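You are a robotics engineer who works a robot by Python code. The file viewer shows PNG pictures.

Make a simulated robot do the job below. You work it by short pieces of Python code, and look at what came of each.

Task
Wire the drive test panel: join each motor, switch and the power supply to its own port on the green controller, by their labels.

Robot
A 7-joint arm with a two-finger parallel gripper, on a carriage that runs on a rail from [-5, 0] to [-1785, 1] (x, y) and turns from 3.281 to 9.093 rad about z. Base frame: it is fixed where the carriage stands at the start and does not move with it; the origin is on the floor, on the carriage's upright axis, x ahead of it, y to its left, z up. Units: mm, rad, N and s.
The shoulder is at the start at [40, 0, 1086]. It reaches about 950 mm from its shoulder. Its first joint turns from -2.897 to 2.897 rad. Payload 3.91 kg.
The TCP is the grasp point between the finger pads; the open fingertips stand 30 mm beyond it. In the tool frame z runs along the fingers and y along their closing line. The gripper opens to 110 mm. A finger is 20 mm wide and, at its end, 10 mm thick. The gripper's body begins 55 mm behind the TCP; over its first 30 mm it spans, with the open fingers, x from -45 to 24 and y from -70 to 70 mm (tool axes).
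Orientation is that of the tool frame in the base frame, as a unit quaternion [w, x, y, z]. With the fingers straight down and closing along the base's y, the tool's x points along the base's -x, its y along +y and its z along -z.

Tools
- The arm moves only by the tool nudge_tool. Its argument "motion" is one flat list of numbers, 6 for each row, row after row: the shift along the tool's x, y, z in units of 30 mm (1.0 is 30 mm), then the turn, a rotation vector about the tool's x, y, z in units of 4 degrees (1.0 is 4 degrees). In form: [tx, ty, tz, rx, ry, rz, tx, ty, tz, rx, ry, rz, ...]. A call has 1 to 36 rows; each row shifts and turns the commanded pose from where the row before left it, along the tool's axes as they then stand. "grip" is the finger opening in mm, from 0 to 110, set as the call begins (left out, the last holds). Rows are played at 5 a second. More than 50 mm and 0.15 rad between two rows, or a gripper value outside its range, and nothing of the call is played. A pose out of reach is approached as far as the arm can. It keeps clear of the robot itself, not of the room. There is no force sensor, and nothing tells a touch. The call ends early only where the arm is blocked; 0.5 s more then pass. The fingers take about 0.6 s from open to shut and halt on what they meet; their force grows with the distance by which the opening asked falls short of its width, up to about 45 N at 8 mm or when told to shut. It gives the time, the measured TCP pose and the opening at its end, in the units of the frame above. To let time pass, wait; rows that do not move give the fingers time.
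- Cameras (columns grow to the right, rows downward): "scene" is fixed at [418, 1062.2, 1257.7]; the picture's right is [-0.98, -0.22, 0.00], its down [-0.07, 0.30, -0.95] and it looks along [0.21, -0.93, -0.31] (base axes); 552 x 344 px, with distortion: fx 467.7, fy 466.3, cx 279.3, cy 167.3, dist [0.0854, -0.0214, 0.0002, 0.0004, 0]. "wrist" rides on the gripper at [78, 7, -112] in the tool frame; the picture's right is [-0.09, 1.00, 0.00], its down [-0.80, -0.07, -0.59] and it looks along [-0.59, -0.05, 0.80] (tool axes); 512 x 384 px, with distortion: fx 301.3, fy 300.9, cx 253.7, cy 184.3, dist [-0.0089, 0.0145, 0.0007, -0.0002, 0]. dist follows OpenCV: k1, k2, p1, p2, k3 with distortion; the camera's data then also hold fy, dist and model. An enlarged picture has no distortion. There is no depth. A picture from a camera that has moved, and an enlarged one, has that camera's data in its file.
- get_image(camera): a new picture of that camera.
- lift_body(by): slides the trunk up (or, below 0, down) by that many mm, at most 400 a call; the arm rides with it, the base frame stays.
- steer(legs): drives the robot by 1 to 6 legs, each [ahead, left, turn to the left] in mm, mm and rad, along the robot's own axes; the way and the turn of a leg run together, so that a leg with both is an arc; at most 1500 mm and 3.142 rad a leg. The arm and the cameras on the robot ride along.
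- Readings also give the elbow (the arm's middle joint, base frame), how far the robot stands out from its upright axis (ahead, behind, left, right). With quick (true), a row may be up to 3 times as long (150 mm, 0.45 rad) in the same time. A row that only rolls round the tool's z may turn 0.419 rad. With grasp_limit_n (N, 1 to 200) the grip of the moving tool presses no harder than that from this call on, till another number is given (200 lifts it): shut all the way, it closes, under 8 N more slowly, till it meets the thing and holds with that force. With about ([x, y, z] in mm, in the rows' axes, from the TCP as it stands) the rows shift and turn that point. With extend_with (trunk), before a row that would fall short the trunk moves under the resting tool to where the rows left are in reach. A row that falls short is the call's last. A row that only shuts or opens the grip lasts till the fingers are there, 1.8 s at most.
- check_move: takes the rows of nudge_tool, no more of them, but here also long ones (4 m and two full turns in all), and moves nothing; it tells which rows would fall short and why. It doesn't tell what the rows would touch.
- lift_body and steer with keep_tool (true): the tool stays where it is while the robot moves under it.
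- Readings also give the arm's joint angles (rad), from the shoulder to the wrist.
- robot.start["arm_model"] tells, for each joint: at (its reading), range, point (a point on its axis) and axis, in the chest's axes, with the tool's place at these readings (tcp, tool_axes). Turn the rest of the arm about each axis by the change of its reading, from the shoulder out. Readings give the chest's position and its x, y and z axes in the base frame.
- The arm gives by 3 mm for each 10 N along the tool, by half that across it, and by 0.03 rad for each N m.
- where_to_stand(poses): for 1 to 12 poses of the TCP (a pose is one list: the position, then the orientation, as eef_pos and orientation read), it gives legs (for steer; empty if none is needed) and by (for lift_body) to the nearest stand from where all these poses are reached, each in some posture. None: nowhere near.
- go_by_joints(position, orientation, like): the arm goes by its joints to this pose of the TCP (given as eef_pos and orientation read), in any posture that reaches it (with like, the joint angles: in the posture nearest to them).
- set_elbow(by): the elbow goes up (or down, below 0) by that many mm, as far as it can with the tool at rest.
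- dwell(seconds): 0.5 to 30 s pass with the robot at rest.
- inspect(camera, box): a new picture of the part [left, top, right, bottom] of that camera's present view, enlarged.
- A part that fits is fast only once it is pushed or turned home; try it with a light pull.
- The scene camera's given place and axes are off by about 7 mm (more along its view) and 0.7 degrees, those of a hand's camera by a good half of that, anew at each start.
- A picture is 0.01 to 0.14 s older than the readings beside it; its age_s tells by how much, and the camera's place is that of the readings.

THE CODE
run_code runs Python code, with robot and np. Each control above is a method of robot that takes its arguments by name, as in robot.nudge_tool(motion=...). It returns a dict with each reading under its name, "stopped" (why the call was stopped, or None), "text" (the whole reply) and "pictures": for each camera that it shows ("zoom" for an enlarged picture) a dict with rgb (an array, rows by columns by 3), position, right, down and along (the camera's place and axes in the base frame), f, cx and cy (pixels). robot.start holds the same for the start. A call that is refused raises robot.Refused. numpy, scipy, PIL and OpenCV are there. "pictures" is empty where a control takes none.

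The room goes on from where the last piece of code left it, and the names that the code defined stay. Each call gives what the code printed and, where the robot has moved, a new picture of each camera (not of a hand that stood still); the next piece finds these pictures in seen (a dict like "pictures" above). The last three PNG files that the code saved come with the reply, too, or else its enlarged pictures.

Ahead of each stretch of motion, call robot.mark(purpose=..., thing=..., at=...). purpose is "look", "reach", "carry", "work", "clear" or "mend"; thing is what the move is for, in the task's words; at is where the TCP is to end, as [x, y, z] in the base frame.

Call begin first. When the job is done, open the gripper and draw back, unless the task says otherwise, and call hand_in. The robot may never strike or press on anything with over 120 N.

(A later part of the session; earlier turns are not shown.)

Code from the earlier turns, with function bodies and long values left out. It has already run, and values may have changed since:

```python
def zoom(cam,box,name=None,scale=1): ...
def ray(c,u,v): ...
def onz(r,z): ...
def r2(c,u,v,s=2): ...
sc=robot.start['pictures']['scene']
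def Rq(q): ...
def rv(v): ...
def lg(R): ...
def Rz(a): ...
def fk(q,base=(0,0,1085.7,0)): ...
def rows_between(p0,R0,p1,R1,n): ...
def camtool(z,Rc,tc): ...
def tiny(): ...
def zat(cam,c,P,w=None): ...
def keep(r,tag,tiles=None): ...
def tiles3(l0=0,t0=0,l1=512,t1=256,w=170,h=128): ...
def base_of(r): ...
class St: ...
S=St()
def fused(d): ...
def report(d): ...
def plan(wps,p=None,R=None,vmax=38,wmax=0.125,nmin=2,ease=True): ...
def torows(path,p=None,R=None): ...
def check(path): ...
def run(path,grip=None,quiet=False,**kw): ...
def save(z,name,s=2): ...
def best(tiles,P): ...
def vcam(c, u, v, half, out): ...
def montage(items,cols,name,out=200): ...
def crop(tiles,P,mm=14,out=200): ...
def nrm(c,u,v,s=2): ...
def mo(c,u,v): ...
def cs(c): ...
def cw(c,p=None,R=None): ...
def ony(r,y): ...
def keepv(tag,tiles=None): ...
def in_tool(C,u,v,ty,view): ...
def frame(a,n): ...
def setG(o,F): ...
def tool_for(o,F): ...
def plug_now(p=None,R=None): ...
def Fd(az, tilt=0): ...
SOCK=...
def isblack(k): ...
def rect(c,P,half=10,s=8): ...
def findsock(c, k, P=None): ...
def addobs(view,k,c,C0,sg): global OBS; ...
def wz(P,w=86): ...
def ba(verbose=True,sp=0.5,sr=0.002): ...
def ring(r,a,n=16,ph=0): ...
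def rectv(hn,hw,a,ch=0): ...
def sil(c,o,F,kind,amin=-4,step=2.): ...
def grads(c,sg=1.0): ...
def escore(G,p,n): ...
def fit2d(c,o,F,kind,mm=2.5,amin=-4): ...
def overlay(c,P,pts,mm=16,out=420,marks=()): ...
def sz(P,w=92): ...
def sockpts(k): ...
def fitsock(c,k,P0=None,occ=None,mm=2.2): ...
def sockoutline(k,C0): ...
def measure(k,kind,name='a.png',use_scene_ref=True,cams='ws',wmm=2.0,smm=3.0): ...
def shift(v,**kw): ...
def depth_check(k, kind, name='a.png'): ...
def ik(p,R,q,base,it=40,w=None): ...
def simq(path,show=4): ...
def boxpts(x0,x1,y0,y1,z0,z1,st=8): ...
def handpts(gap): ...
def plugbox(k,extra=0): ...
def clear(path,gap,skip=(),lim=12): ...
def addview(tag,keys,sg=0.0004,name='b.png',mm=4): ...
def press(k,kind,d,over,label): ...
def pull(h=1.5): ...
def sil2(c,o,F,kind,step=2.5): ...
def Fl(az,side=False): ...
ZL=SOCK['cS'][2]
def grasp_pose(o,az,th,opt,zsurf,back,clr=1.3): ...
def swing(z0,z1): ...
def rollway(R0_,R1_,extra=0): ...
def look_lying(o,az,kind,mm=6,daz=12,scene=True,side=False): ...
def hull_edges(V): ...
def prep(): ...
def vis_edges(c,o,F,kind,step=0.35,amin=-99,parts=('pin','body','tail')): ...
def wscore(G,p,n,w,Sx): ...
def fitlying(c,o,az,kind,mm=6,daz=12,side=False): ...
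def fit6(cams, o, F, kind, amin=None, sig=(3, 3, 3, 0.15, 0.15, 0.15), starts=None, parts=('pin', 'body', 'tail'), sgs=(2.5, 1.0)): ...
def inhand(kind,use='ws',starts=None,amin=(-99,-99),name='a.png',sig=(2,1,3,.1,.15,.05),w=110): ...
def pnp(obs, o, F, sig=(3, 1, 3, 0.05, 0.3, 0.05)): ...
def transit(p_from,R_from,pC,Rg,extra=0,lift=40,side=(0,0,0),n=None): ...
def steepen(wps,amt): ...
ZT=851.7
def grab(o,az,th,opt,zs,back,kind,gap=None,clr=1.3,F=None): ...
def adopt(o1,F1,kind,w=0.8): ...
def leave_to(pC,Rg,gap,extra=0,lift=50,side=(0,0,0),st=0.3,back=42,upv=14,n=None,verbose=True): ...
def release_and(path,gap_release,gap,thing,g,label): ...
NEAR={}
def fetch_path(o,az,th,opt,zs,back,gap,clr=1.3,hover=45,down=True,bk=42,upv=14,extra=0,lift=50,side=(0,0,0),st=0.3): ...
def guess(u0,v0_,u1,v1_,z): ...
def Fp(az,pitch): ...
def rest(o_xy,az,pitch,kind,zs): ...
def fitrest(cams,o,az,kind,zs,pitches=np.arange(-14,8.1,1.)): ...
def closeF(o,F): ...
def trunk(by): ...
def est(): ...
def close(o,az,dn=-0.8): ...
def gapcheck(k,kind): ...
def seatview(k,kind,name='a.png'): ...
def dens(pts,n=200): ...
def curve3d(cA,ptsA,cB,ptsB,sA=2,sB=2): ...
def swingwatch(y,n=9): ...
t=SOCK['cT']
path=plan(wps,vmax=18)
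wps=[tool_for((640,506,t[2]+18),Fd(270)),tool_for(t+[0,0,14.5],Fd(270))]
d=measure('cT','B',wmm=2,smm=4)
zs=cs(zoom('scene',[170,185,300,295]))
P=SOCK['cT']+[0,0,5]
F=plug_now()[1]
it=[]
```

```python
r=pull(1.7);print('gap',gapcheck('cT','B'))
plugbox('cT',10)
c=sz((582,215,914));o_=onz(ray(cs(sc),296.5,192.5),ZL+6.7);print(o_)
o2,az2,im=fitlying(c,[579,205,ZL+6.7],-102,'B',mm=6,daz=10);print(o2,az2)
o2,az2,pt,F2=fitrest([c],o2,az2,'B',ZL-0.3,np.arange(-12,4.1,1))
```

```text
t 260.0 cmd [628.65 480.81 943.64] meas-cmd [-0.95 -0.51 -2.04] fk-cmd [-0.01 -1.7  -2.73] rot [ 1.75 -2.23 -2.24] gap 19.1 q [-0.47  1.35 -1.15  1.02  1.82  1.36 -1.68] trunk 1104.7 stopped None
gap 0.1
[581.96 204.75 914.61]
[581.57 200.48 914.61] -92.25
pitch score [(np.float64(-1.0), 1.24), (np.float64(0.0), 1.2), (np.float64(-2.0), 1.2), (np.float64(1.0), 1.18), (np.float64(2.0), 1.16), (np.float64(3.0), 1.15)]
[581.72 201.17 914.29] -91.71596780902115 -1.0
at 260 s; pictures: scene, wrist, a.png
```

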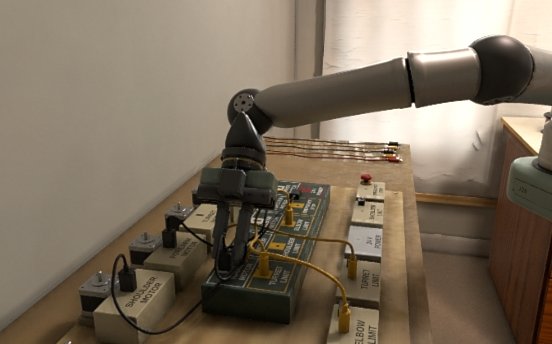

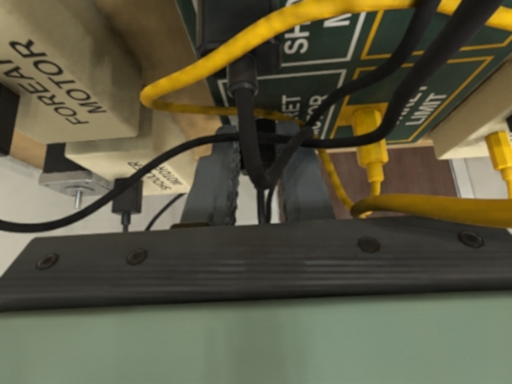

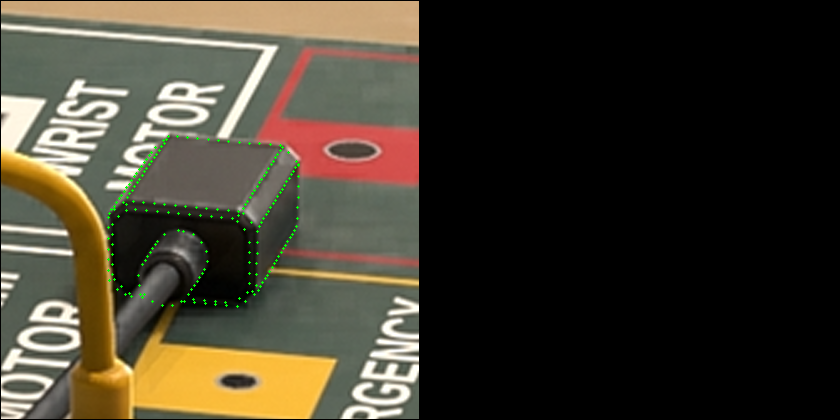

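```python
robot.mark(purpose='clear',thing='black plug in the TURRET MOTOR port',at=list(S.p+[0,-45,115]))
run([(S.p,S.R)],grip=27,quiet=True)
r=run(plan([(S.p+[0,-12,35],S.R),(S.p+[-4,-50,115],S.R)],vmax=28))
zs=cs(zoom('scene',[150,120,350,300]));save(zs,'c.png',1.8)
```

```text
t 262.4 cmd [ 624.65  430.81 1058.64] meas-cmd [-1.55 -1.91 -0.84] fk-cmd [-1.02 -2.48 -1.7 ] rot [-1.38  0.9  -2.68] gap 26.7 q [-0.48  1.18 -1.25  1.13  1.72  1.52 -1.68] trunk 1104.8 stopped None
at 262 s; pictures: scene, wrist, c.png
```

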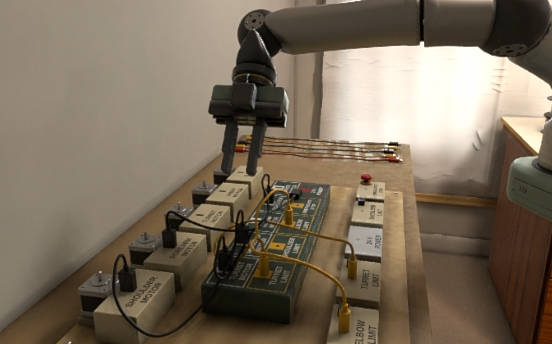

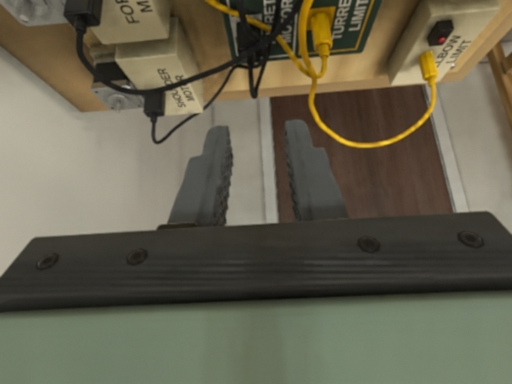

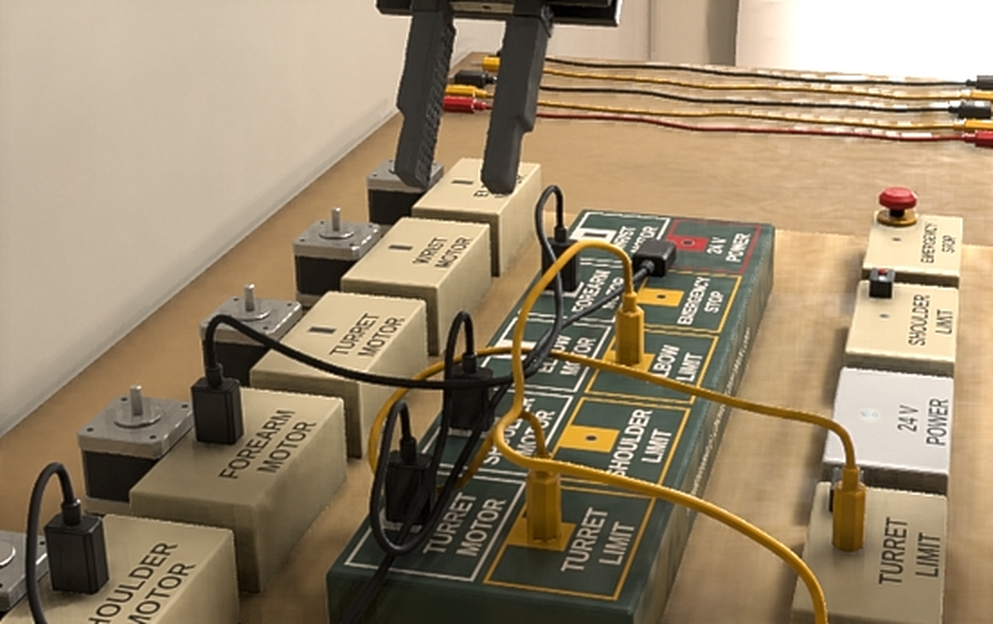

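```python
g,Rg=grasp_pose(o2,az2,65,'B',ZL,15.5)
f,tw=rollway(S.R,Rg,0);print(tw)
ex=0 if tw>0 else 1
wps=transit(S.p,S.R,g+[0,0,48],Rg,ex,lift=35,side=(-15,0,0),n=4)
path=plan(wps,vmax=36,wmax=0.145);print(len(path),check(path+[(g,Rg)]),clear(path+[(g,Rg)],30,lim=20));simq(path,8)
robot.mark(purpose='reach',thing='turret motor cable, second plug',at=list(g))
```

```text
-3.10684511695353
25 every row is in reach {('finger', 'ctrl'): (1.7, 25), ('finger', 'plugcF'): (2.4, 25)}
0 [-0.49  1.17 -1.26  1.14  1.7   1.52 -1.61] elbow [ 260.  295. 1242.] 0.000
8 [-0.58  1.18 -1.43  1.21  1.42  1.62 -0.55] elbow [ 237.  312. 1243.] 0.000
16 [-0.63  1.34 -1.62  1.28  1.25  1.68  0.45] elbow [ 228.  335. 1195.] 0.000
24 [-0.63  1.57 -1.75  1.33  1.18  1.67  1.35] elbow [ 230.  347. 1112.] 0.000
at 262 s; pictures: scene, wrist
```

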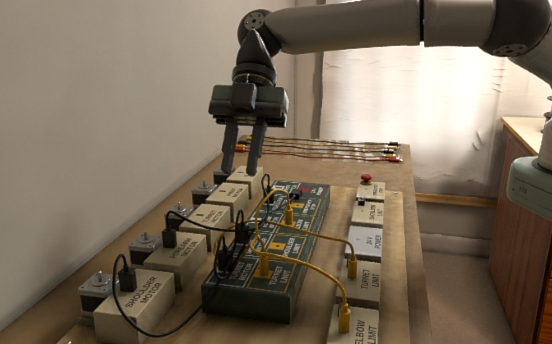

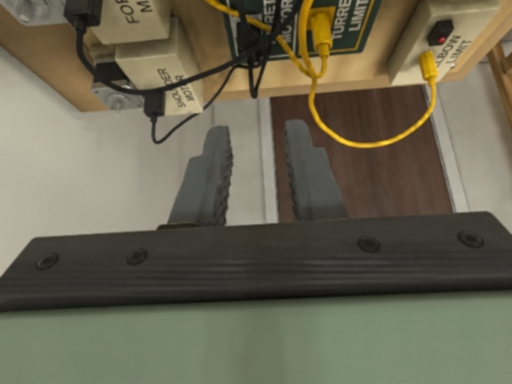

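```python
r=run(path,grip=30);print(r['elbow'])
o2,az2=look_lying(o2,az2,'B',mm=6,daz=6,scene=False)
o2,az2,pt,F2=fitrest([wz(o2-10*Fl(az2)[:,2],100)],o2,az2,'B',ZL,np.arange(-8,4.1,1));e=est()
```

```text
t 267.7 cmd [582.57 229.33 988.62] meas-cmd [-1.87 -1.63 -1.22] fk-cmd [-0.59 -0.01 -0.86] rot [ 2.97 -0.95 -0.27] gap 29.5 q [-0.64  1.58 -1.76  1.34  1.2   1.67  1.34] trunk 1107.9 stopped None
[228.8, 347.9, 1112.4]
wrist [582.83 197.76 914.29] -93.21596780902115
pitch score [(np.float64(-1.0), 0.95), (np.float64(0.0), 0.94), (np.float64(-2.0), 0.85), (np.float64(1.0), 0.81), (np.float64(2.0), 0.78), (np.float64(-4.0), 0.77)]
[582.84 198.09 914.59] -93.20434717259633 -1.0
eef,cam,fk - cmd [-1.87 -1.63 -1.22 -0.3   1.21 -2.66 -0.59 -0.01 -0.86] mean [-0.92 -0.14 -1.58]
at 268 s; pictures: scene, wrist, a.png
```

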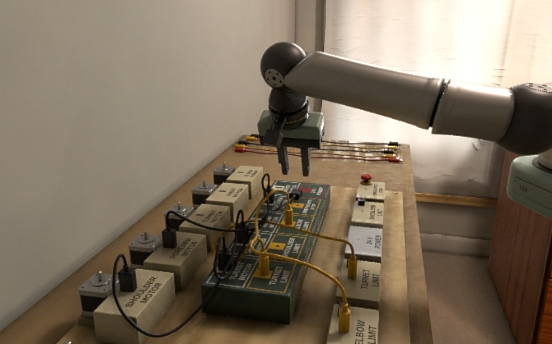

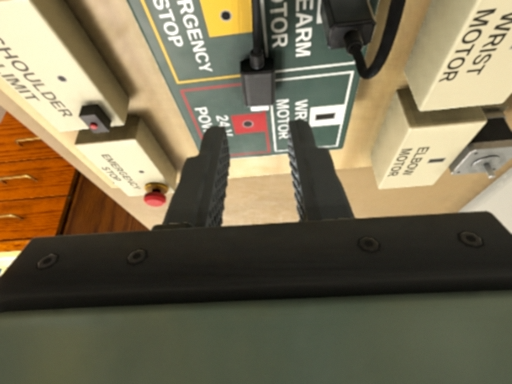

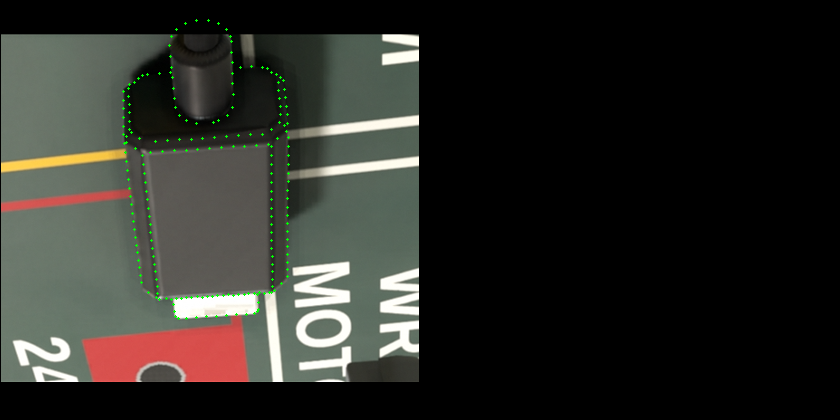

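```python
S.p=S.p+[-0.8,0,-1.2]
o2,az2,pt,F2=fitrest([wz(o2-10*Fl(az2)[:,2],100)],o2,az2,'B',ZL,[-0.5])
g,Rg=grasp_pose(o2,az2,65,'B',ZL,15.8,clr=1.8)
r=run(plan([(g+[0,0,20],Rg),(g,Rg)],vmax=16),grip=29);print(r['elbow'])
o2,az2,pt,F2=fitrest([wz(o2-12*Fl(az2)[:,2],100)],o2,az2,'B',ZL,np.arange(-4,4.1,1));print(Rg.T@(o2-g))
```

```text
pitch score [(-0.5, 0.86)]
[582.08 199.36 914.6 ] -93.2535311443443 -0.5
t 269.0 cmd [583.7  227.79 941.12] meas-cmd [-1.6   0.41  0.38] fk-cmd [0.01 0.7  0.18] rot [ 2.97 -0.36  3.26] gap 29.5 q [-0.63  1.64 -1.72  1.34  1.24  1.62  1.39] trunk 1107.4 stopped None
[230.6, 345.9, 1086.6]
pitch score [(np.float64(-1.0), 0.72), (np.float64(1.0), 0.69), (np.float64(-2.0), 0.64), (np.float64(0.0), 0.64), (np.float64(-4.0), 0.63), (np.float64(-3.0), 0.61)]
[583.45 200.61 914.59] -92.19203841439858 -1.0
[-13.39   1.3   35.52]
at 269 s; pictures: scene, wrist, a.png
```

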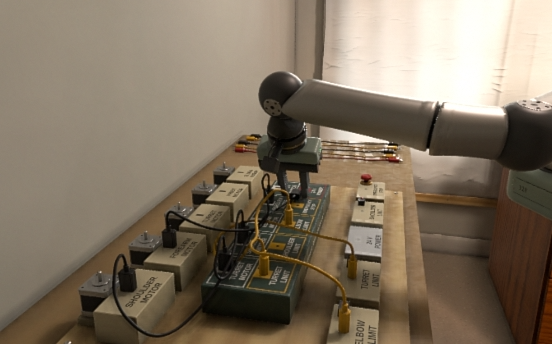

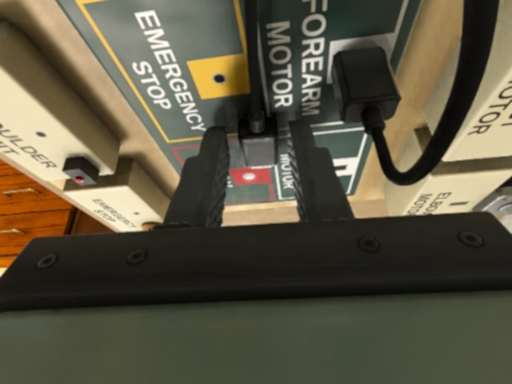

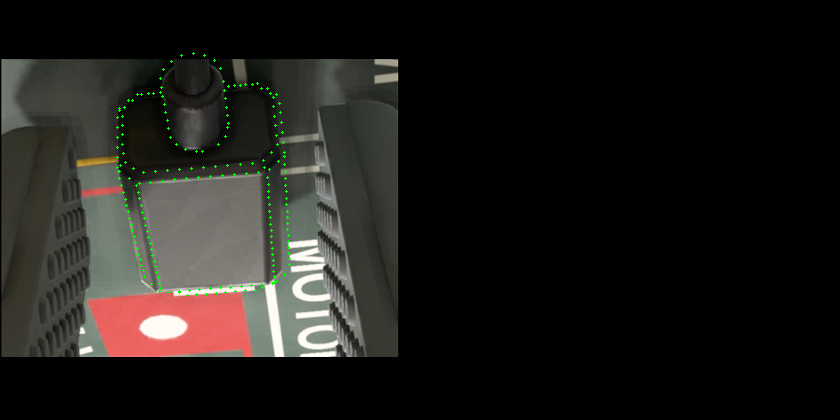

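```python
closeF(o2,Fp(az2,-0.5))
t=SOCK['mT']
robot.mark(purpose='carry',thing='turret motor cable, second plug, to the TURRET MOTOR',at=list(tool_for(t,Fd(270))[0]))
wps=[tool_for((583,208,950),Fd(268,87)),tool_for((600,255,1040),Fd(268,60)),tool_for((660,315,1085),Fd(270,25))]
path=plan(wps,vmax=24);print(len(path),check(path+plan([tool_for(t+[0,0,60],Fd(270)),tool_for(t,Fd(270))],*path[-1])),clear(path+[tool_for(t,Fd(270))],19))
r=run(path)
zs=cs(zoom('scene',[150,100,350,300]));save(zs,'c.png',1.8)
```

```text
t 269.6 cmd [583.7  227.79 941.12] meas-cmd [-1.8   0.41  0.18] fk-cmd [-0.46  0.1  -0.57] rot [ 2.97 -0.36  3.26] gap 18.7 q [-0.63  1.64 -1.71  1.34  1.24  1.62  1.39] trunk 1107.4 stopped None
13 every row is in reach {('finger', 'mT'): (5.2, 13), ('finger', 'motmT'): (-0.2, 13), ('finger', 'plugcF'): (7.1, 0), ('finger', 'bossmT'): (9.3, 13), ('body', 'mW'): (11.1, 13), ('body', 'motmW'): (6.5, 13), ('body', 'bossmW'): (11.7, 13)}
t 272.7 cmd [ 659.85  302.74 1120.93] meas-cmd [-1.85  0.26  0.17] fk-cmd [ 0.36 -1.39 -0.85] rot [1.97 3.04 4.1 ] gap 18.7 q [-0.28  1.09 -1.28  1.13  1.68  1.71  1.34] trunk 1106.1 stopped None
at 273 s; pictures: scene, wrist, c.png
```

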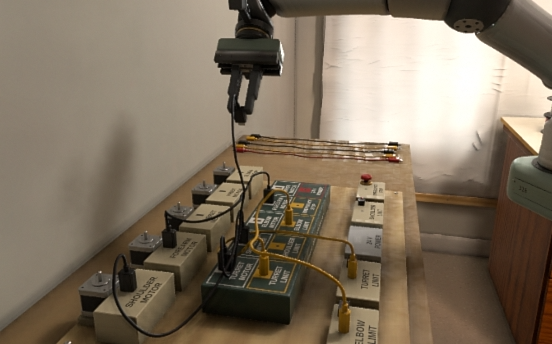

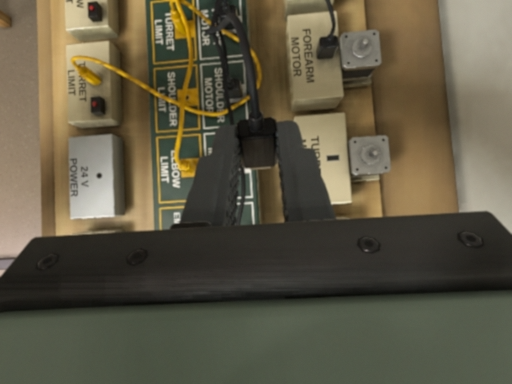

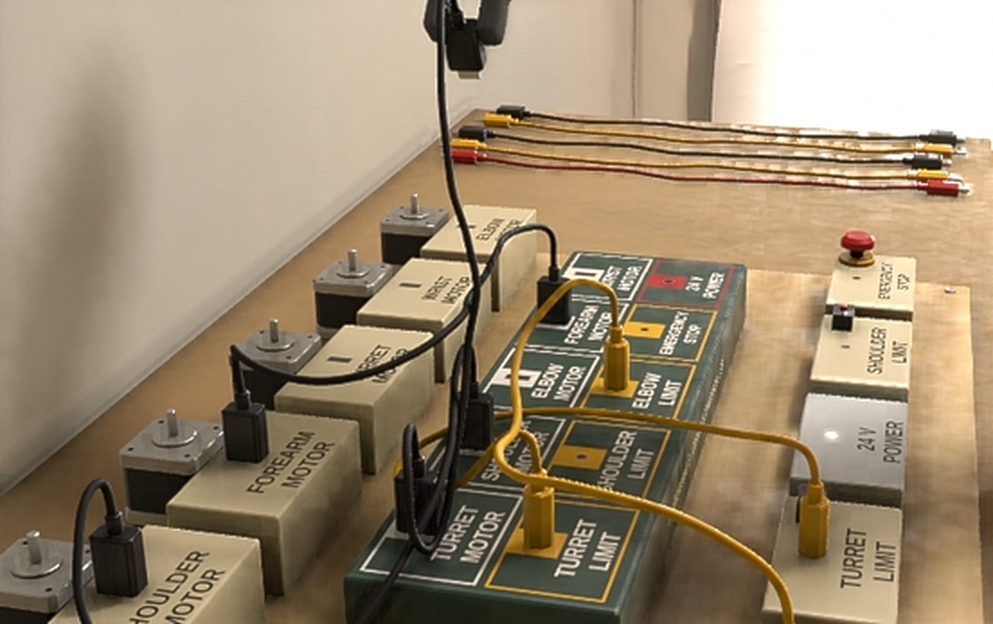

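```python
wps=[tool_for((715,332,1010),Fd(270,4)),tool_for(t+[0,0,32],Fd(270))]
path=plan(wps,vmax=26);path+=[tool_for(t+[0,0,h],Fd(270)) for h in (24,18,15.5)]
r=run(path)
d=measure('mT','B',wmm=2,smm=4)
o1,F1=inhand('B',name='b.png');print(F1[:,2])
```

```text
t 275.3 cmd [735.16 308.09 950.03] meas-cmd [0.04 0.11 0.57] fk-cmd [ 0.71 -0.71  0.7 ] rot [-0.74 -2.39 -1.51] gap 18.7 q [ 0.04  1.42 -0.91  0.81  2.07  1.59  1.18] trunk 1106.0 stopped None
w plug shift mm [-0.32  0.68] socket shift mm [0.25 0.1 ]
s plug shift mm [0.43 3.21] socket shift mm [-0.02  0.06]
tip - socket [-0.74  1.13  3.12] correction [-0.74  1.13 -2.88] resid [-0.03  0.02 -0.04 -0.04]
shift [-1.52  0.69  2.94] turn deg [-1.86 -1.43 -1.64]
[-0.03  0.02 -1.  ]
at 275 s; pictures: scene, wrist, a.png, b.png
```

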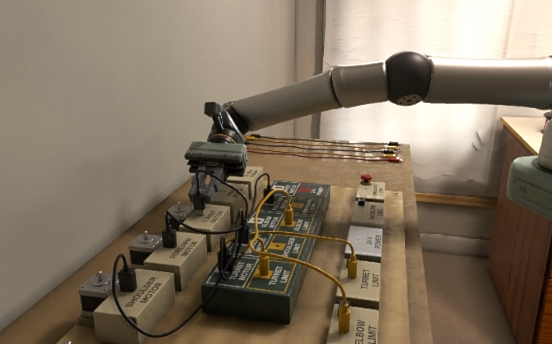

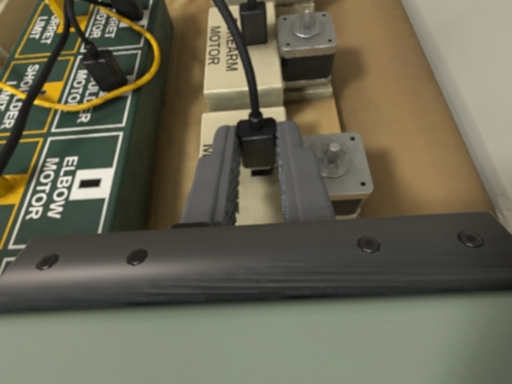

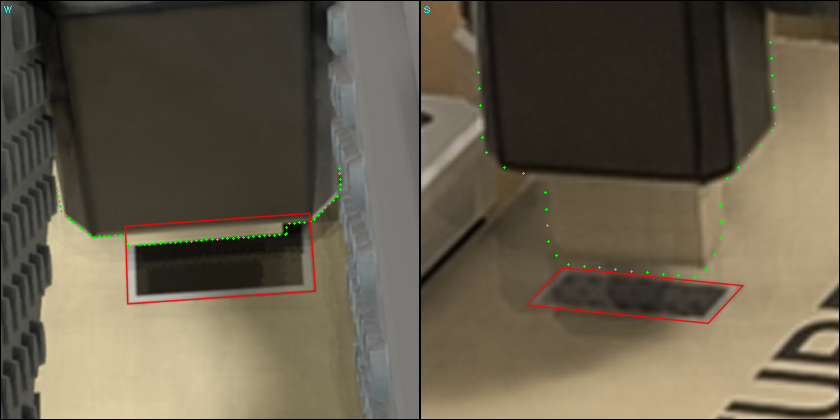

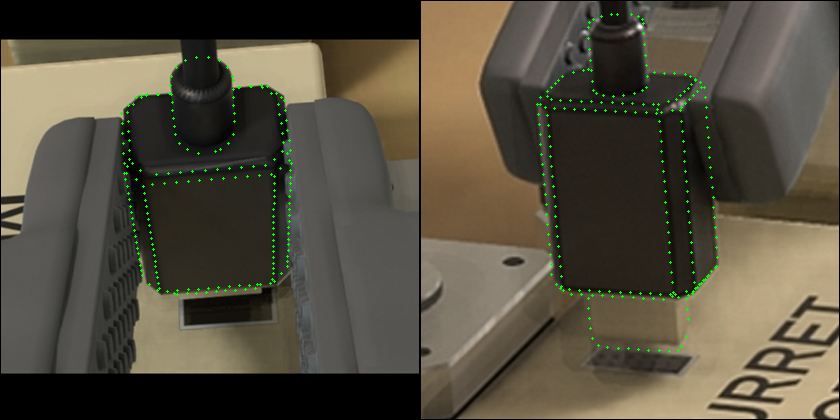

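```python
r=press('mT','B',d,5.5,'press the black plug home in the TURRET MOTOR')
seatview('mT','B')
```

```text
t 277.2 cmd [735.9  306.95 931.9 ] meas-cmd [-0.8  -0.55  4.9 ] fk-cmd [ 0.39 -1.89  4.71] rot [ 15.75 -10.2    0.26] gap 18.7 q [ 0.06  1.45 -0.89  0.79  2.08  1.58  1.16] trunk 1106.1 stopped None
gap -0.0
at 277 s; pictures: scene, wrist, a.png
```

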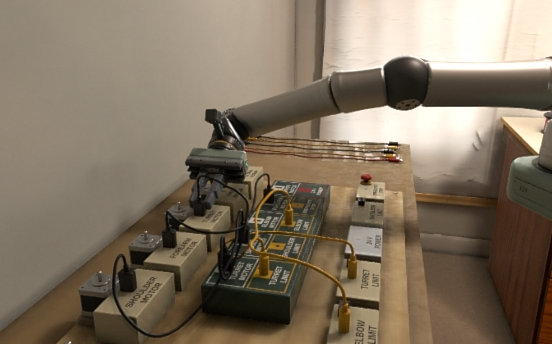

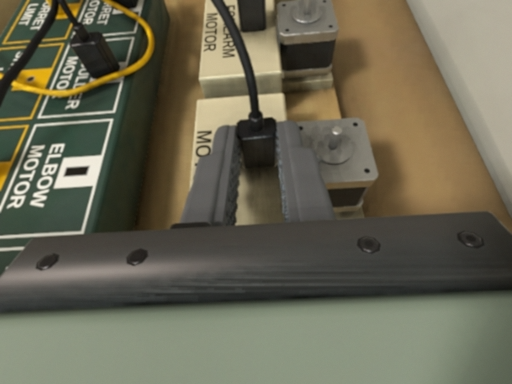

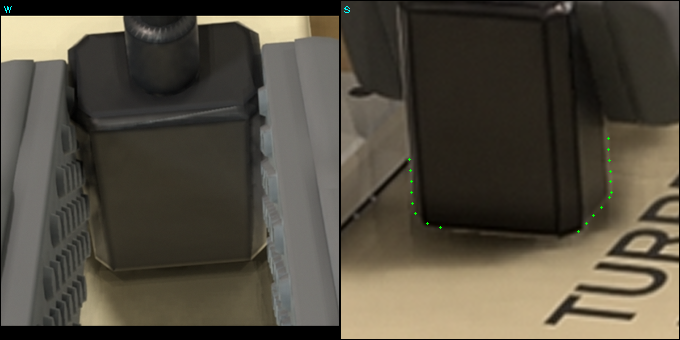

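```python
r=pull(1.5);print('gap',gapcheck('mT','B'))
plugbox('mT',10)
o2,az2=NEAR['R'];o2=o2+[0.5,0,0]
g,Rg,path=fetch_path(o2,az2,40,'A',ZT,11.5,21,clr=1.4,bk=85,upv=12,lift=70,st=0.5)
simq(path,6)
```

```text
t 278.0 cmd [735.9  306.95 938.9 ] meas-cmd [-0.7  -0.05 -1.6 ] fk-cmd [ 0.18 -0.64 -1.46] rot [-1.94 -3.59 -2.27] gap 18.7 q [ 0.05  1.44 -0.9   0.79  2.06  1.58  1.17] trunk 1105.8 stopped None
gap -0.0
24 every row is in reach {('finger', 'table'): (1.9, 23), ('finger', 'plugmT'): (4.9, 0)}
0 [ 0.06  1.42 -0.9   0.82  2.05  1.61  1.16] elbow [ 392.  152. 1141.] 0.000
6 [ 0.04  1.26 -1.25  1.09  1.65  1.95  0.74] elbow [ 379.  150. 1209.] 0.000
12 [-0.03  1.3  -1.52  1.52  1.19  1.92 -0.37] elbow [ 372.  170. 1205.] 0.000
18 [ 0.24  1.5  -1.42  1.49  0.7   1.75 -1.2 ] elbow [ 412.   79. 1128.] 0.000
23 [ 0.26  1.59 -1.35  1.46  0.75  1.69 -1.17] elbow [ 413.   71. 1091.] 0.000
at 278 s; pictures: scene, wrist, 691_zoom.png
```

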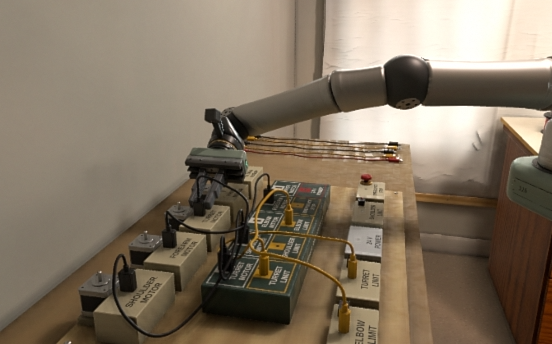

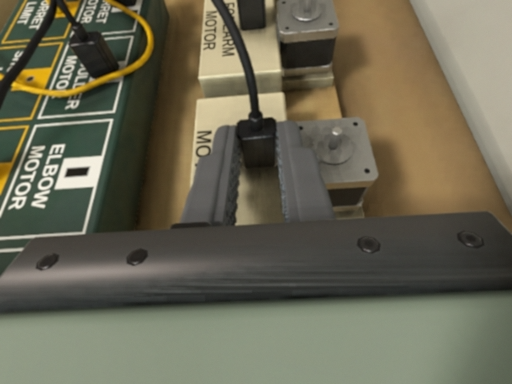

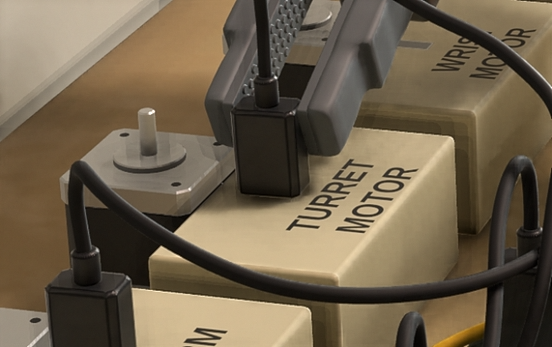

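```python
robot.mark(purpose='clear',thing='black plug in the TURRET MOTOR',at=list(path[3][0]))
run([(S.p,S.R)],grip=24,quiet=True)
robot.mark(purpose='reach',thing='red power cable, near plug',at=list(g))
r=run(path,grip=24);print(r['elbow'])
o2,az2=look_lying(o2,az2,'R',mm=3,daz=2,scene=False);print(S.R.T@(o2-S.p));e=est()
```

```text
t 283.9 cmd [ 410.17 -245.49  880.04] meas-cmd [-0.57  0.89  0.76] fk-cmd [-0.28  0.02  0.56] rot [-3.26 -1.69 -2.99] gap 23.4 q [ 0.38  1.31 -0.98  1.46  0.42  1.51 -0.91] trunk 1105.6 stopped None
[410.0, 30.4, 1182.4]
wrist [ 377.02 -245.34  858.3 ] 180.5
[ 4.65 -0.15 39.37]
eef,cam,fk - cmd [-0.57  0.89  0.76 -0.59  0.1   0.11 -0.28  0.02  0.56] mean [-0.48  0.34  0.48]
at 284 s; pictures: scene, wrist, a.png
```

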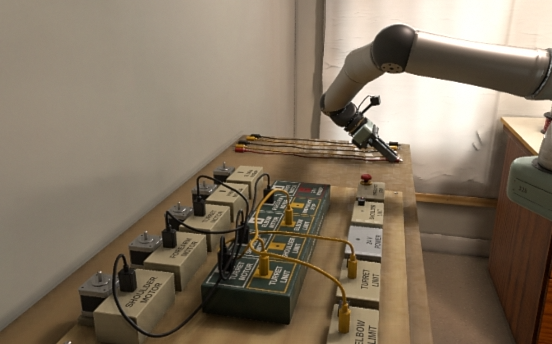

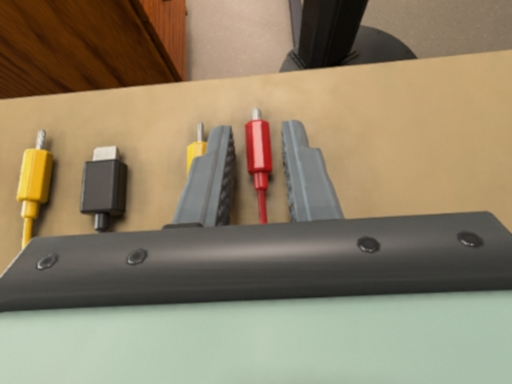

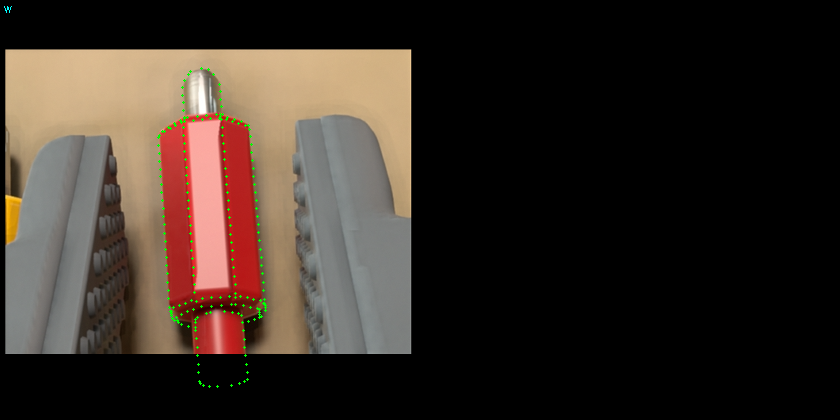

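```python
close(o2,az2,-0.6)
t=SOCK['cP']
wps=[tool_for((381,-245,900),Fd(180,88)),tool_for((405,-232,1020),Fd(180,55)),tool_for((440,-170,1085),Fd(180,22)),tool_for((510,20,1050),Fd(180,3)),tool_for((563,155,975),Fd(180,0)),tool_for(t+[0,0,28],Fd(180))]
path=plan(wps,vmax=32);path+=[tool_for(t+[0,0,h],Fd(180)) for h in (21,16,14)]
print(len(path),check(path),clear(path+[tool_for(t,Fd(180))],12))
robot.mark(purpose='carry',thing='red power cable, first plug, to the 24 V POWER port',at=list(tool_for(t,Fd(180))[0]))
r=run(path)
d=measure('cP','R',wmm=2.5,smm=4)
```

```text
t 284.4 cmd [ 410.17 -245.49  880.04] meas-cmd [-0.57  0.79  0.56] fk-cmd [-0.21 -0.14  0.46] rot [-3.26 -1.69 -2.99] gap 11.7 q [ 0.38  1.31 -0.98  1.46  0.42  1.51 -0.91] trunk 1105.6 stopped None
29 every row is in reach {('finger', 'ctrl'): (3.5, 29)}
t 290.5 cmd [548.25 166.71 954.38] meas-cmd [-1.55 -0.51 -0.28] fk-cmd [-1.19 -1.28  1.93] rot [ 0.68  0.25 -1.88] gap 11.7 q [-0.7   0.81 -1.02  2.18  2.21  0.37 -1.55] trunk 1108.4 stopped None
w plug shift mm [-0.35 -0.39] socket shift mm [ 0.4 -0.9]
s plug shift mm [-0.75 -0.88] socket shift mm [-0.    0.01]
tip - socket [ 0.81 -0.85  4.82] correction [ 0.81 -0.85  0.32] resid [-0.04  0.23  0.1   0.23]
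at 291 s; pictures: scene, wrist, a.png
```

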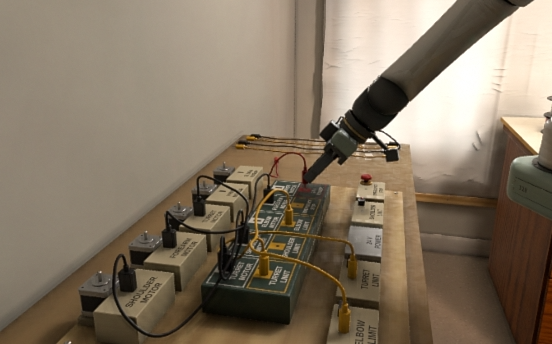

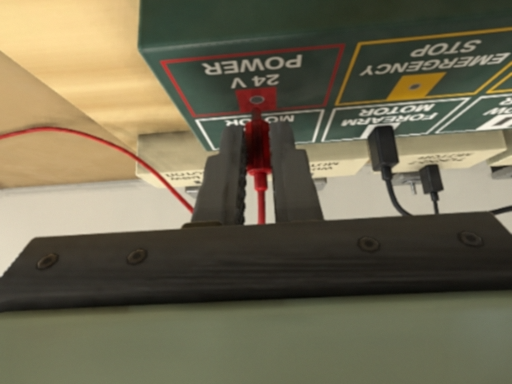

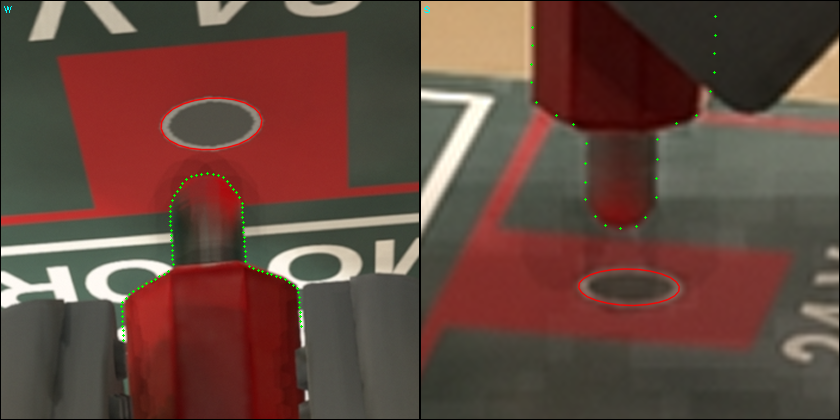

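```python
r=press('cP','R',d,6.8,'press the red plug home in the 24 V POWER port')
seatview('cP','R')
zs=cs(zoom('scene',[235,135,327,193]));save(zs,'b.png',1.6)
```

```text
t 292.3 cmd [547.44 167.56 933.26] meas-cmd [-1.24 -2.06  8.14] fk-cmd [-1.87 -0.58  5.73] rot [  2.73 -12.39  -7.51] gap 11.7 q [-0.71  0.89 -1.03  2.19  2.29  0.43 -1.57] trunk 1107.1 stopped None
gap 0.2
at 292 s; pictures: scene, wrist, a.png, b.png
```

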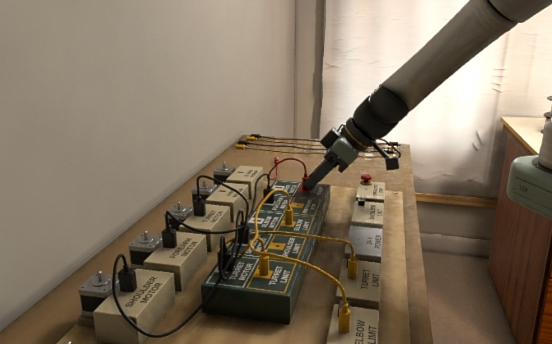

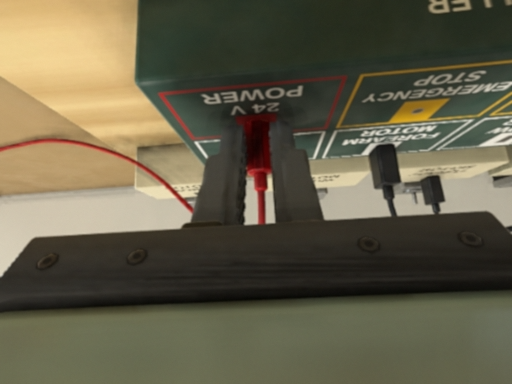

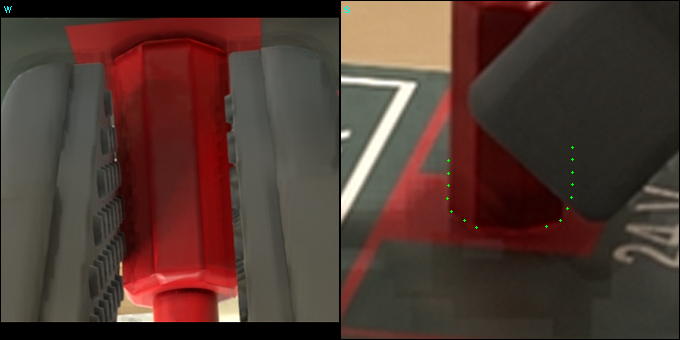

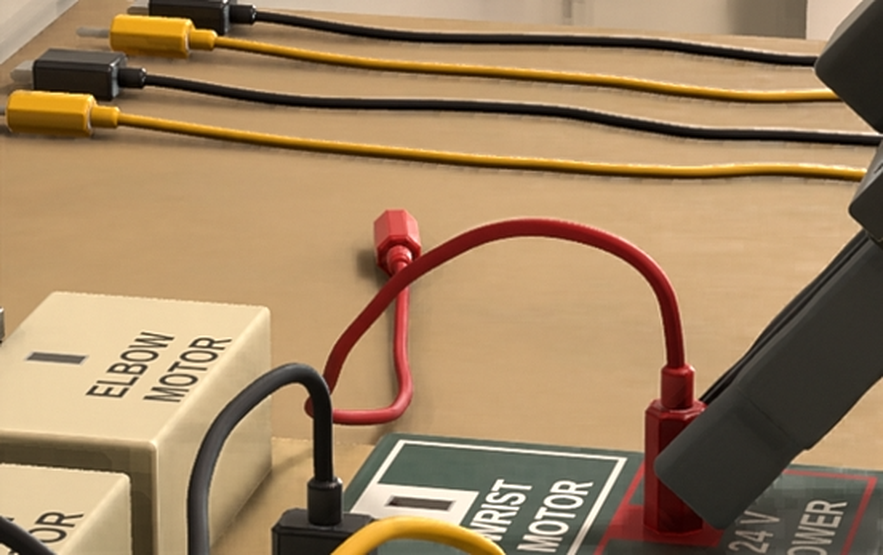

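```python
r=pull(1.7);print('gap',gapcheck('cP','R'))
plugbox('cP',10)
b_=onz(r2(zs,399,255,1.6),858.3);a_=onz(r2(zs,395,228,1.6),858.3);az2=np.degrees(np.arctan2(*(a_-b_)[1::-1]));print(a_,b_,az2)
o2,az2,im=fitlying(zs,b_+28*Fl(az2)[:,2],az2,'R',mm=3,daz=6);print(o2,az2)
g,Rg,path=fetch_path(o2,az2,40,'A',ZT,11.5,26,hover=45,down=False,lift=50,upv=25)
simq(path,6)
r=release_and(path,26,26,'red power cable, second plug',g,'red plug in the 24 V POWER port')
o2,az2=look_lying(o2,az2,'R',mm=8,daz=8)
```

```text
t 293.1 cmd [547.44 167.56 941.76] meas-cmd [ 1.06 -0.66 -1.06] fk-cmd [ 0.35 -0.39 -0.61] rot [ 0.17  4.01 -6.32] gap 11.7 q [-0.7   0.86 -1.02  2.18  2.25  0.41 -1.55] trunk 1106.7 stopped None
gap 0.2
[ 715.9  -180.45  858.3 ] [ 708.59 -154.89  858.3 ] -74.05547968524036
[ 715.73 -180.16  858.3 ] -74.55547968524036
20 every row is in reach {('finger', 'table'): (1.8, 20), ('finger', 'plugcP'): (5.3, 0)}
0 [-0.73  0.8  -1.04  2.21  2.21  0.38 -1.55] elbow [ 161.  278. 1358.] 0.000
6 [-0.57  0.73 -1.13  1.99  0.94  0.48 -1.08] elbow [ 193.  236. 1379.] 0.000
12 [-0.23  0.92 -1.03  1.69  0.6   0.59 -1.6 ] elbow [ 291.  204. 1322.] 0.000
18 [-0.04  1.3  -1.07  1.34  0.29  0.63 -1.86] elbow [ 370.  182. 1192.] 0.000
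19 [-0.03  1.33 -1.08  1.32  0.27  0.63 -1.88] elbow [ 374.  180. 1181.] 0.000
t 298.4 cmd [ 706.55 -146.92  924.94] meas-cmd [-0.55  0.82  0.96] fk-cmd [-2.22 -1.24 -0.96] rot [ 0.56  2.32 -3.06] gap 25.7 q [-0.02  1.31 -1.05  1.32  0.22  0.63 -1.84] trunk 1107.9 stopped None
wrist [ 718.07 -183.38  858.3 ] -74.30547968524036
scene [ 715.57 -179.83  858.3 ] -75.05547968524036
at 298 s; pictures: scene, wrist, a.png
```

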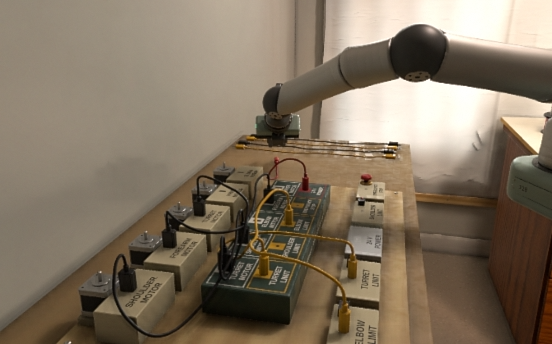

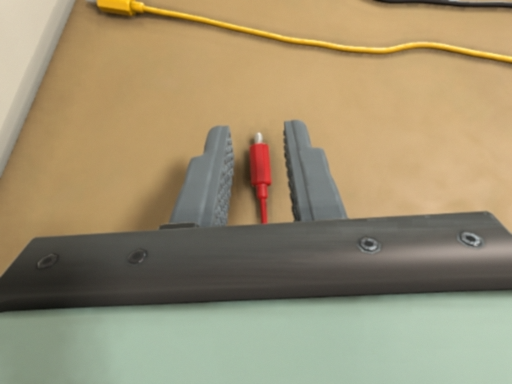

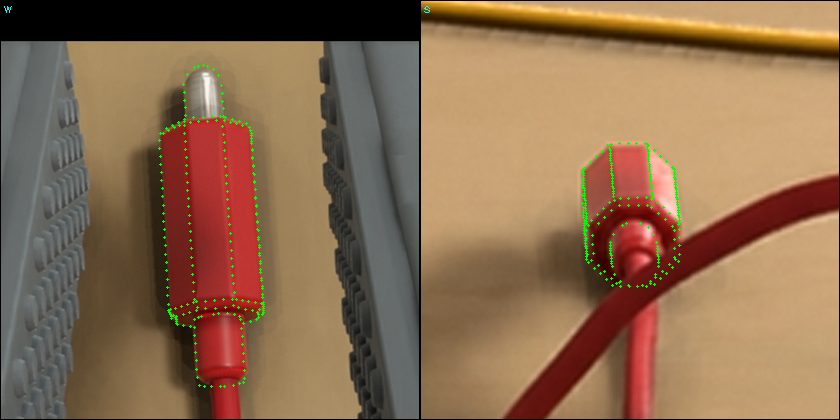

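```python
g,Rg=grasp_pose(o2,az2,40,'A',ZT,11.5,1.2)
r=run(plan([(g+[0,0,18],Rg),(g,Rg)],vmax=18),quiet=True)
o2,az2=look_lying(o2,az2,'R',mm=3,daz=2,scene=False);print(S.R.T@(o2-S.p))
close(o2,az2,-0.5)
t=SOCK['sP']
wps=[tool_for((712,-172,900),Fd(286,87)),tool_for((620,-110,1040),Fd(265,55)),tool_for((450,0,1125),Fd(220,20)),tool_for((350,170,1120),Fd(185,3)),tool_for((425,320,1000),Fd(180,0)),tool_for(t+[0,0,30],Fd(180))]
path=plan(wps,vmax=36);path+=[tool_for(t+[0,0,h],Fd(180)) for h in (22,16.5,14)]
print(len(path),check(path),clear(path+[tool_for(t,Fd(180))],12));simq(path,6)
```

```text
wrist [ 718.18 -182.81  858.3 ] -74.30547968524036
[ 5.32 -0.26 39.86]
t 300.2 cmd [ 708.74 -150.19  879.84] meas-cmd [-1.24  0.59  0.06] fk-cmd [-2.72 -0.61  0.56] rot [ 1.03 -0.46  3.59] gap 11.6 q [-0.01  1.39 -1.04  1.29  0.25  0.59 -1.82] trunk 1104.1 stopped None
35 every row is in reach {('finger', 'sP'): (4.3, 35)}
0 [-0.01  1.35 -1.03  1.3   0.25  0.61 -1.85] elbow [ 377.  173. 1170.] 0.000
6 [ 0.04  0.86 -0.95  1.36  0.36  1.1  -1.96] elbow [ 319.  125. 1335.] 0.000
12 [-0.1   0.43 -1.04  1.72  0.55  1.24 -1.64] elbow [ 199.   91. 1441.] 0.000
18 [-0.26 -0.38 -0.59  2.36 -0.16  0.63 -0.16] elbow [ -33.  -73. 1469.] 0.000
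24 [ 0.47 -0.18  0.77  2.4  -0.79  0.51  1.46] elbow [ -10.   45. 1483.] 0.000
30 [ 0.31  0.64  0.83  2.18 -1.73  0.93  2.27] elbow [ 271.   93. 1395.] 0.000
34 [ 0.28  0.71  0.79  2.18 -1.82  0.95  2.34] elbow [ 290.  103. 1375.] 0.000
at 300 s; pictures: scene, wrist, a.png
```

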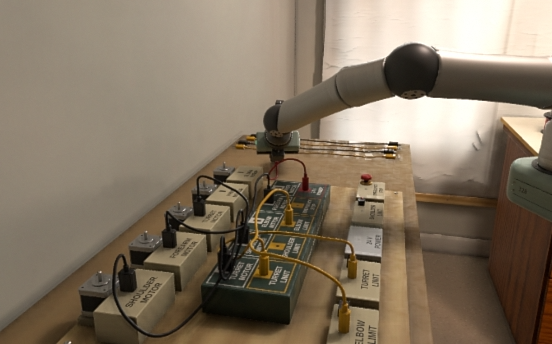

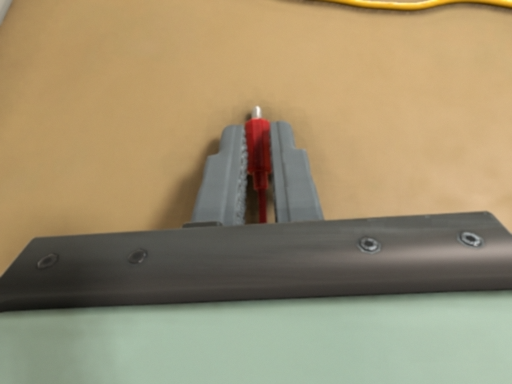

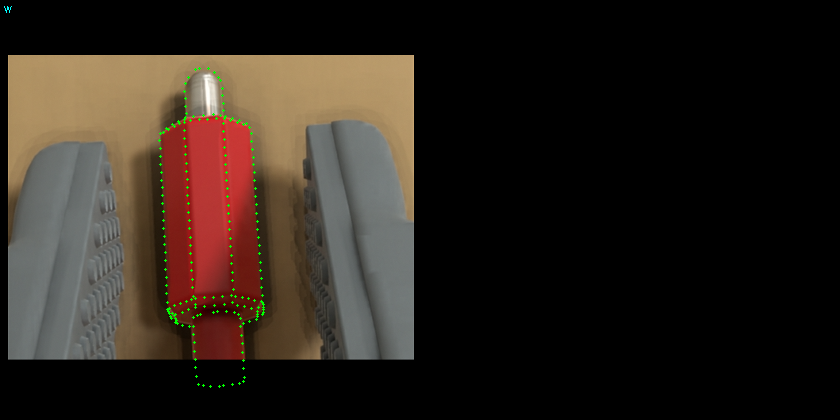

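```python
wps=[tool_for((712,-172,900),Fd(286,87)),tool_for((620,-110,1040),Fd(265,58)),tool_for((460,0,1120),Fd(225,35)),tool_for((370,170,1110),Fd(195,25)),tool_for((425,320,1005),Fd(182,5)),tool_for(t+[0,0,30],Fd(180))]
path=plan(wps,vmax=36);path+=[tool_for(t+[0,0,h],Fd(180)) for h in (22,16.5,14)]
print(len(path),check(path),clear(path+[tool_for(t,Fd(180))],12));simq(path,6)
robot.mark(purpose='carry',thing='red power cable, second plug, to the 24 V POWER supply',at=list(tool_for(t,Fd(180))[0]))
r=run(path)
d=measure('sP','R',wmm=2.5,smm=4)
```

```text
32 every row is in reach {('finger', 'sP'): (4.3, 32)}
0 [-0.01  1.35 -1.03  1.3   0.25  0.61 -1.85] elbow [ 377.  173. 1170.] 0.000
6 [ 0.02  0.86 -0.97  1.37  0.35  1.11 -1.93] elbow [ 317.  131. 1335.] 0.000
12 [-0.33  0.41 -1.19  1.78  0.44  1.23 -1.43] elbow [ 171.  116. 1447.] 0.000
18 [-1.53  0.52 -2.05  2.21  0.63  1.06 -0.66] elbow [ -13.  191. 1442.] 0.000
24 [-1.51  0.9  -1.59  2.2   1.13  0.64 -0.23] elbow [ -57.  306. 1340.] 0.000
30 [-1.31  1.02 -1.18  2.18  1.63  0.3  -0.48] elbow [  -9.  349. 1292.] 0.000
31 [-1.3   1.02 -1.18  2.18  1.64  0.3  -0.49] elbow [  -8.  350. 1291.] 0.000
t 307.0 cmd [428.77 334.67 939.44] meas-cmd [0.43 0.73 1.46] fk-cmd [-0.26 -0.14  0.9 ] rot [-1.37  0.25  3.76] gap 11.6 q [-1.34  1.11 -1.25  2.18  1.67  0.39 -0.47] trunk 1106.7 stopped None
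w plug shift mm [-0.23 -0.3 ] socket shift mm [-0.29 -2.09]
s plug shift mm [-1.47 -1.41] socket shift mm [0.1  0.04]
tip - socket [ 1.59 -0.15  5.74] correction [ 1.59 -0.15  1.24] resid [-0.04  0.11  0.05  0.13]
at 308 s; pictures: scene, wrist, a.png
```

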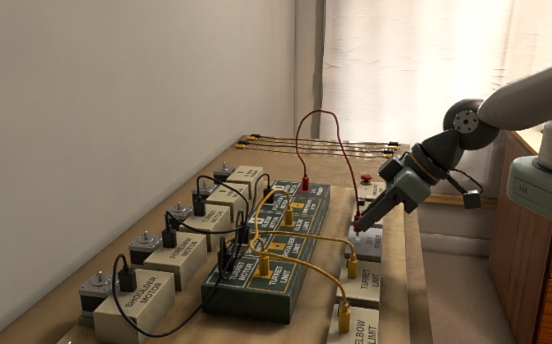

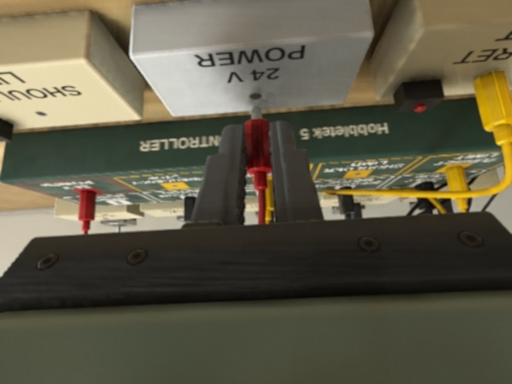

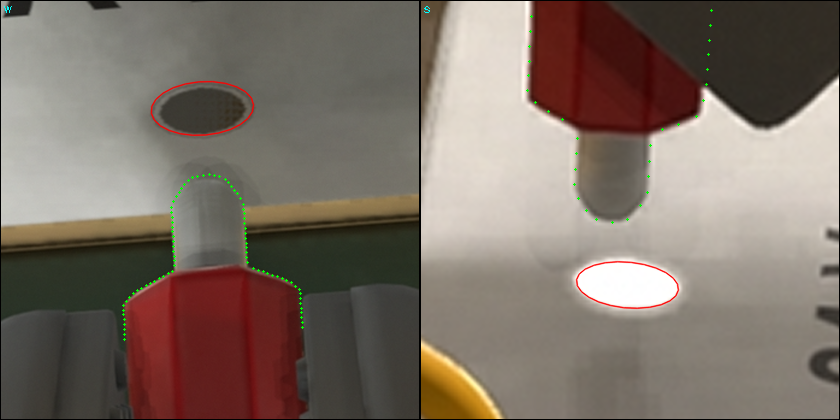

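```python
d=d+[-0.1,0,-0.05]
r=press('sP','R',d,6.8,'press the red plug home in the 24 V POWER supply')
seatview('sP','R')
```

```text
t 310.1 cmd [427.27 334.82 917.45] meas-cmd [-0.87  0.18  6.65] fk-cmd [-0.69 -0.92  6.03] rot [  3.76 -12.39   1.37] gap 11.6 q [-1.33  1.15 -1.22  2.18  1.79  0.38 -0.54] trunk 1106.9 stopped None
gap 0.3
at 310 s; pictures: scene, wrist, a.png
```

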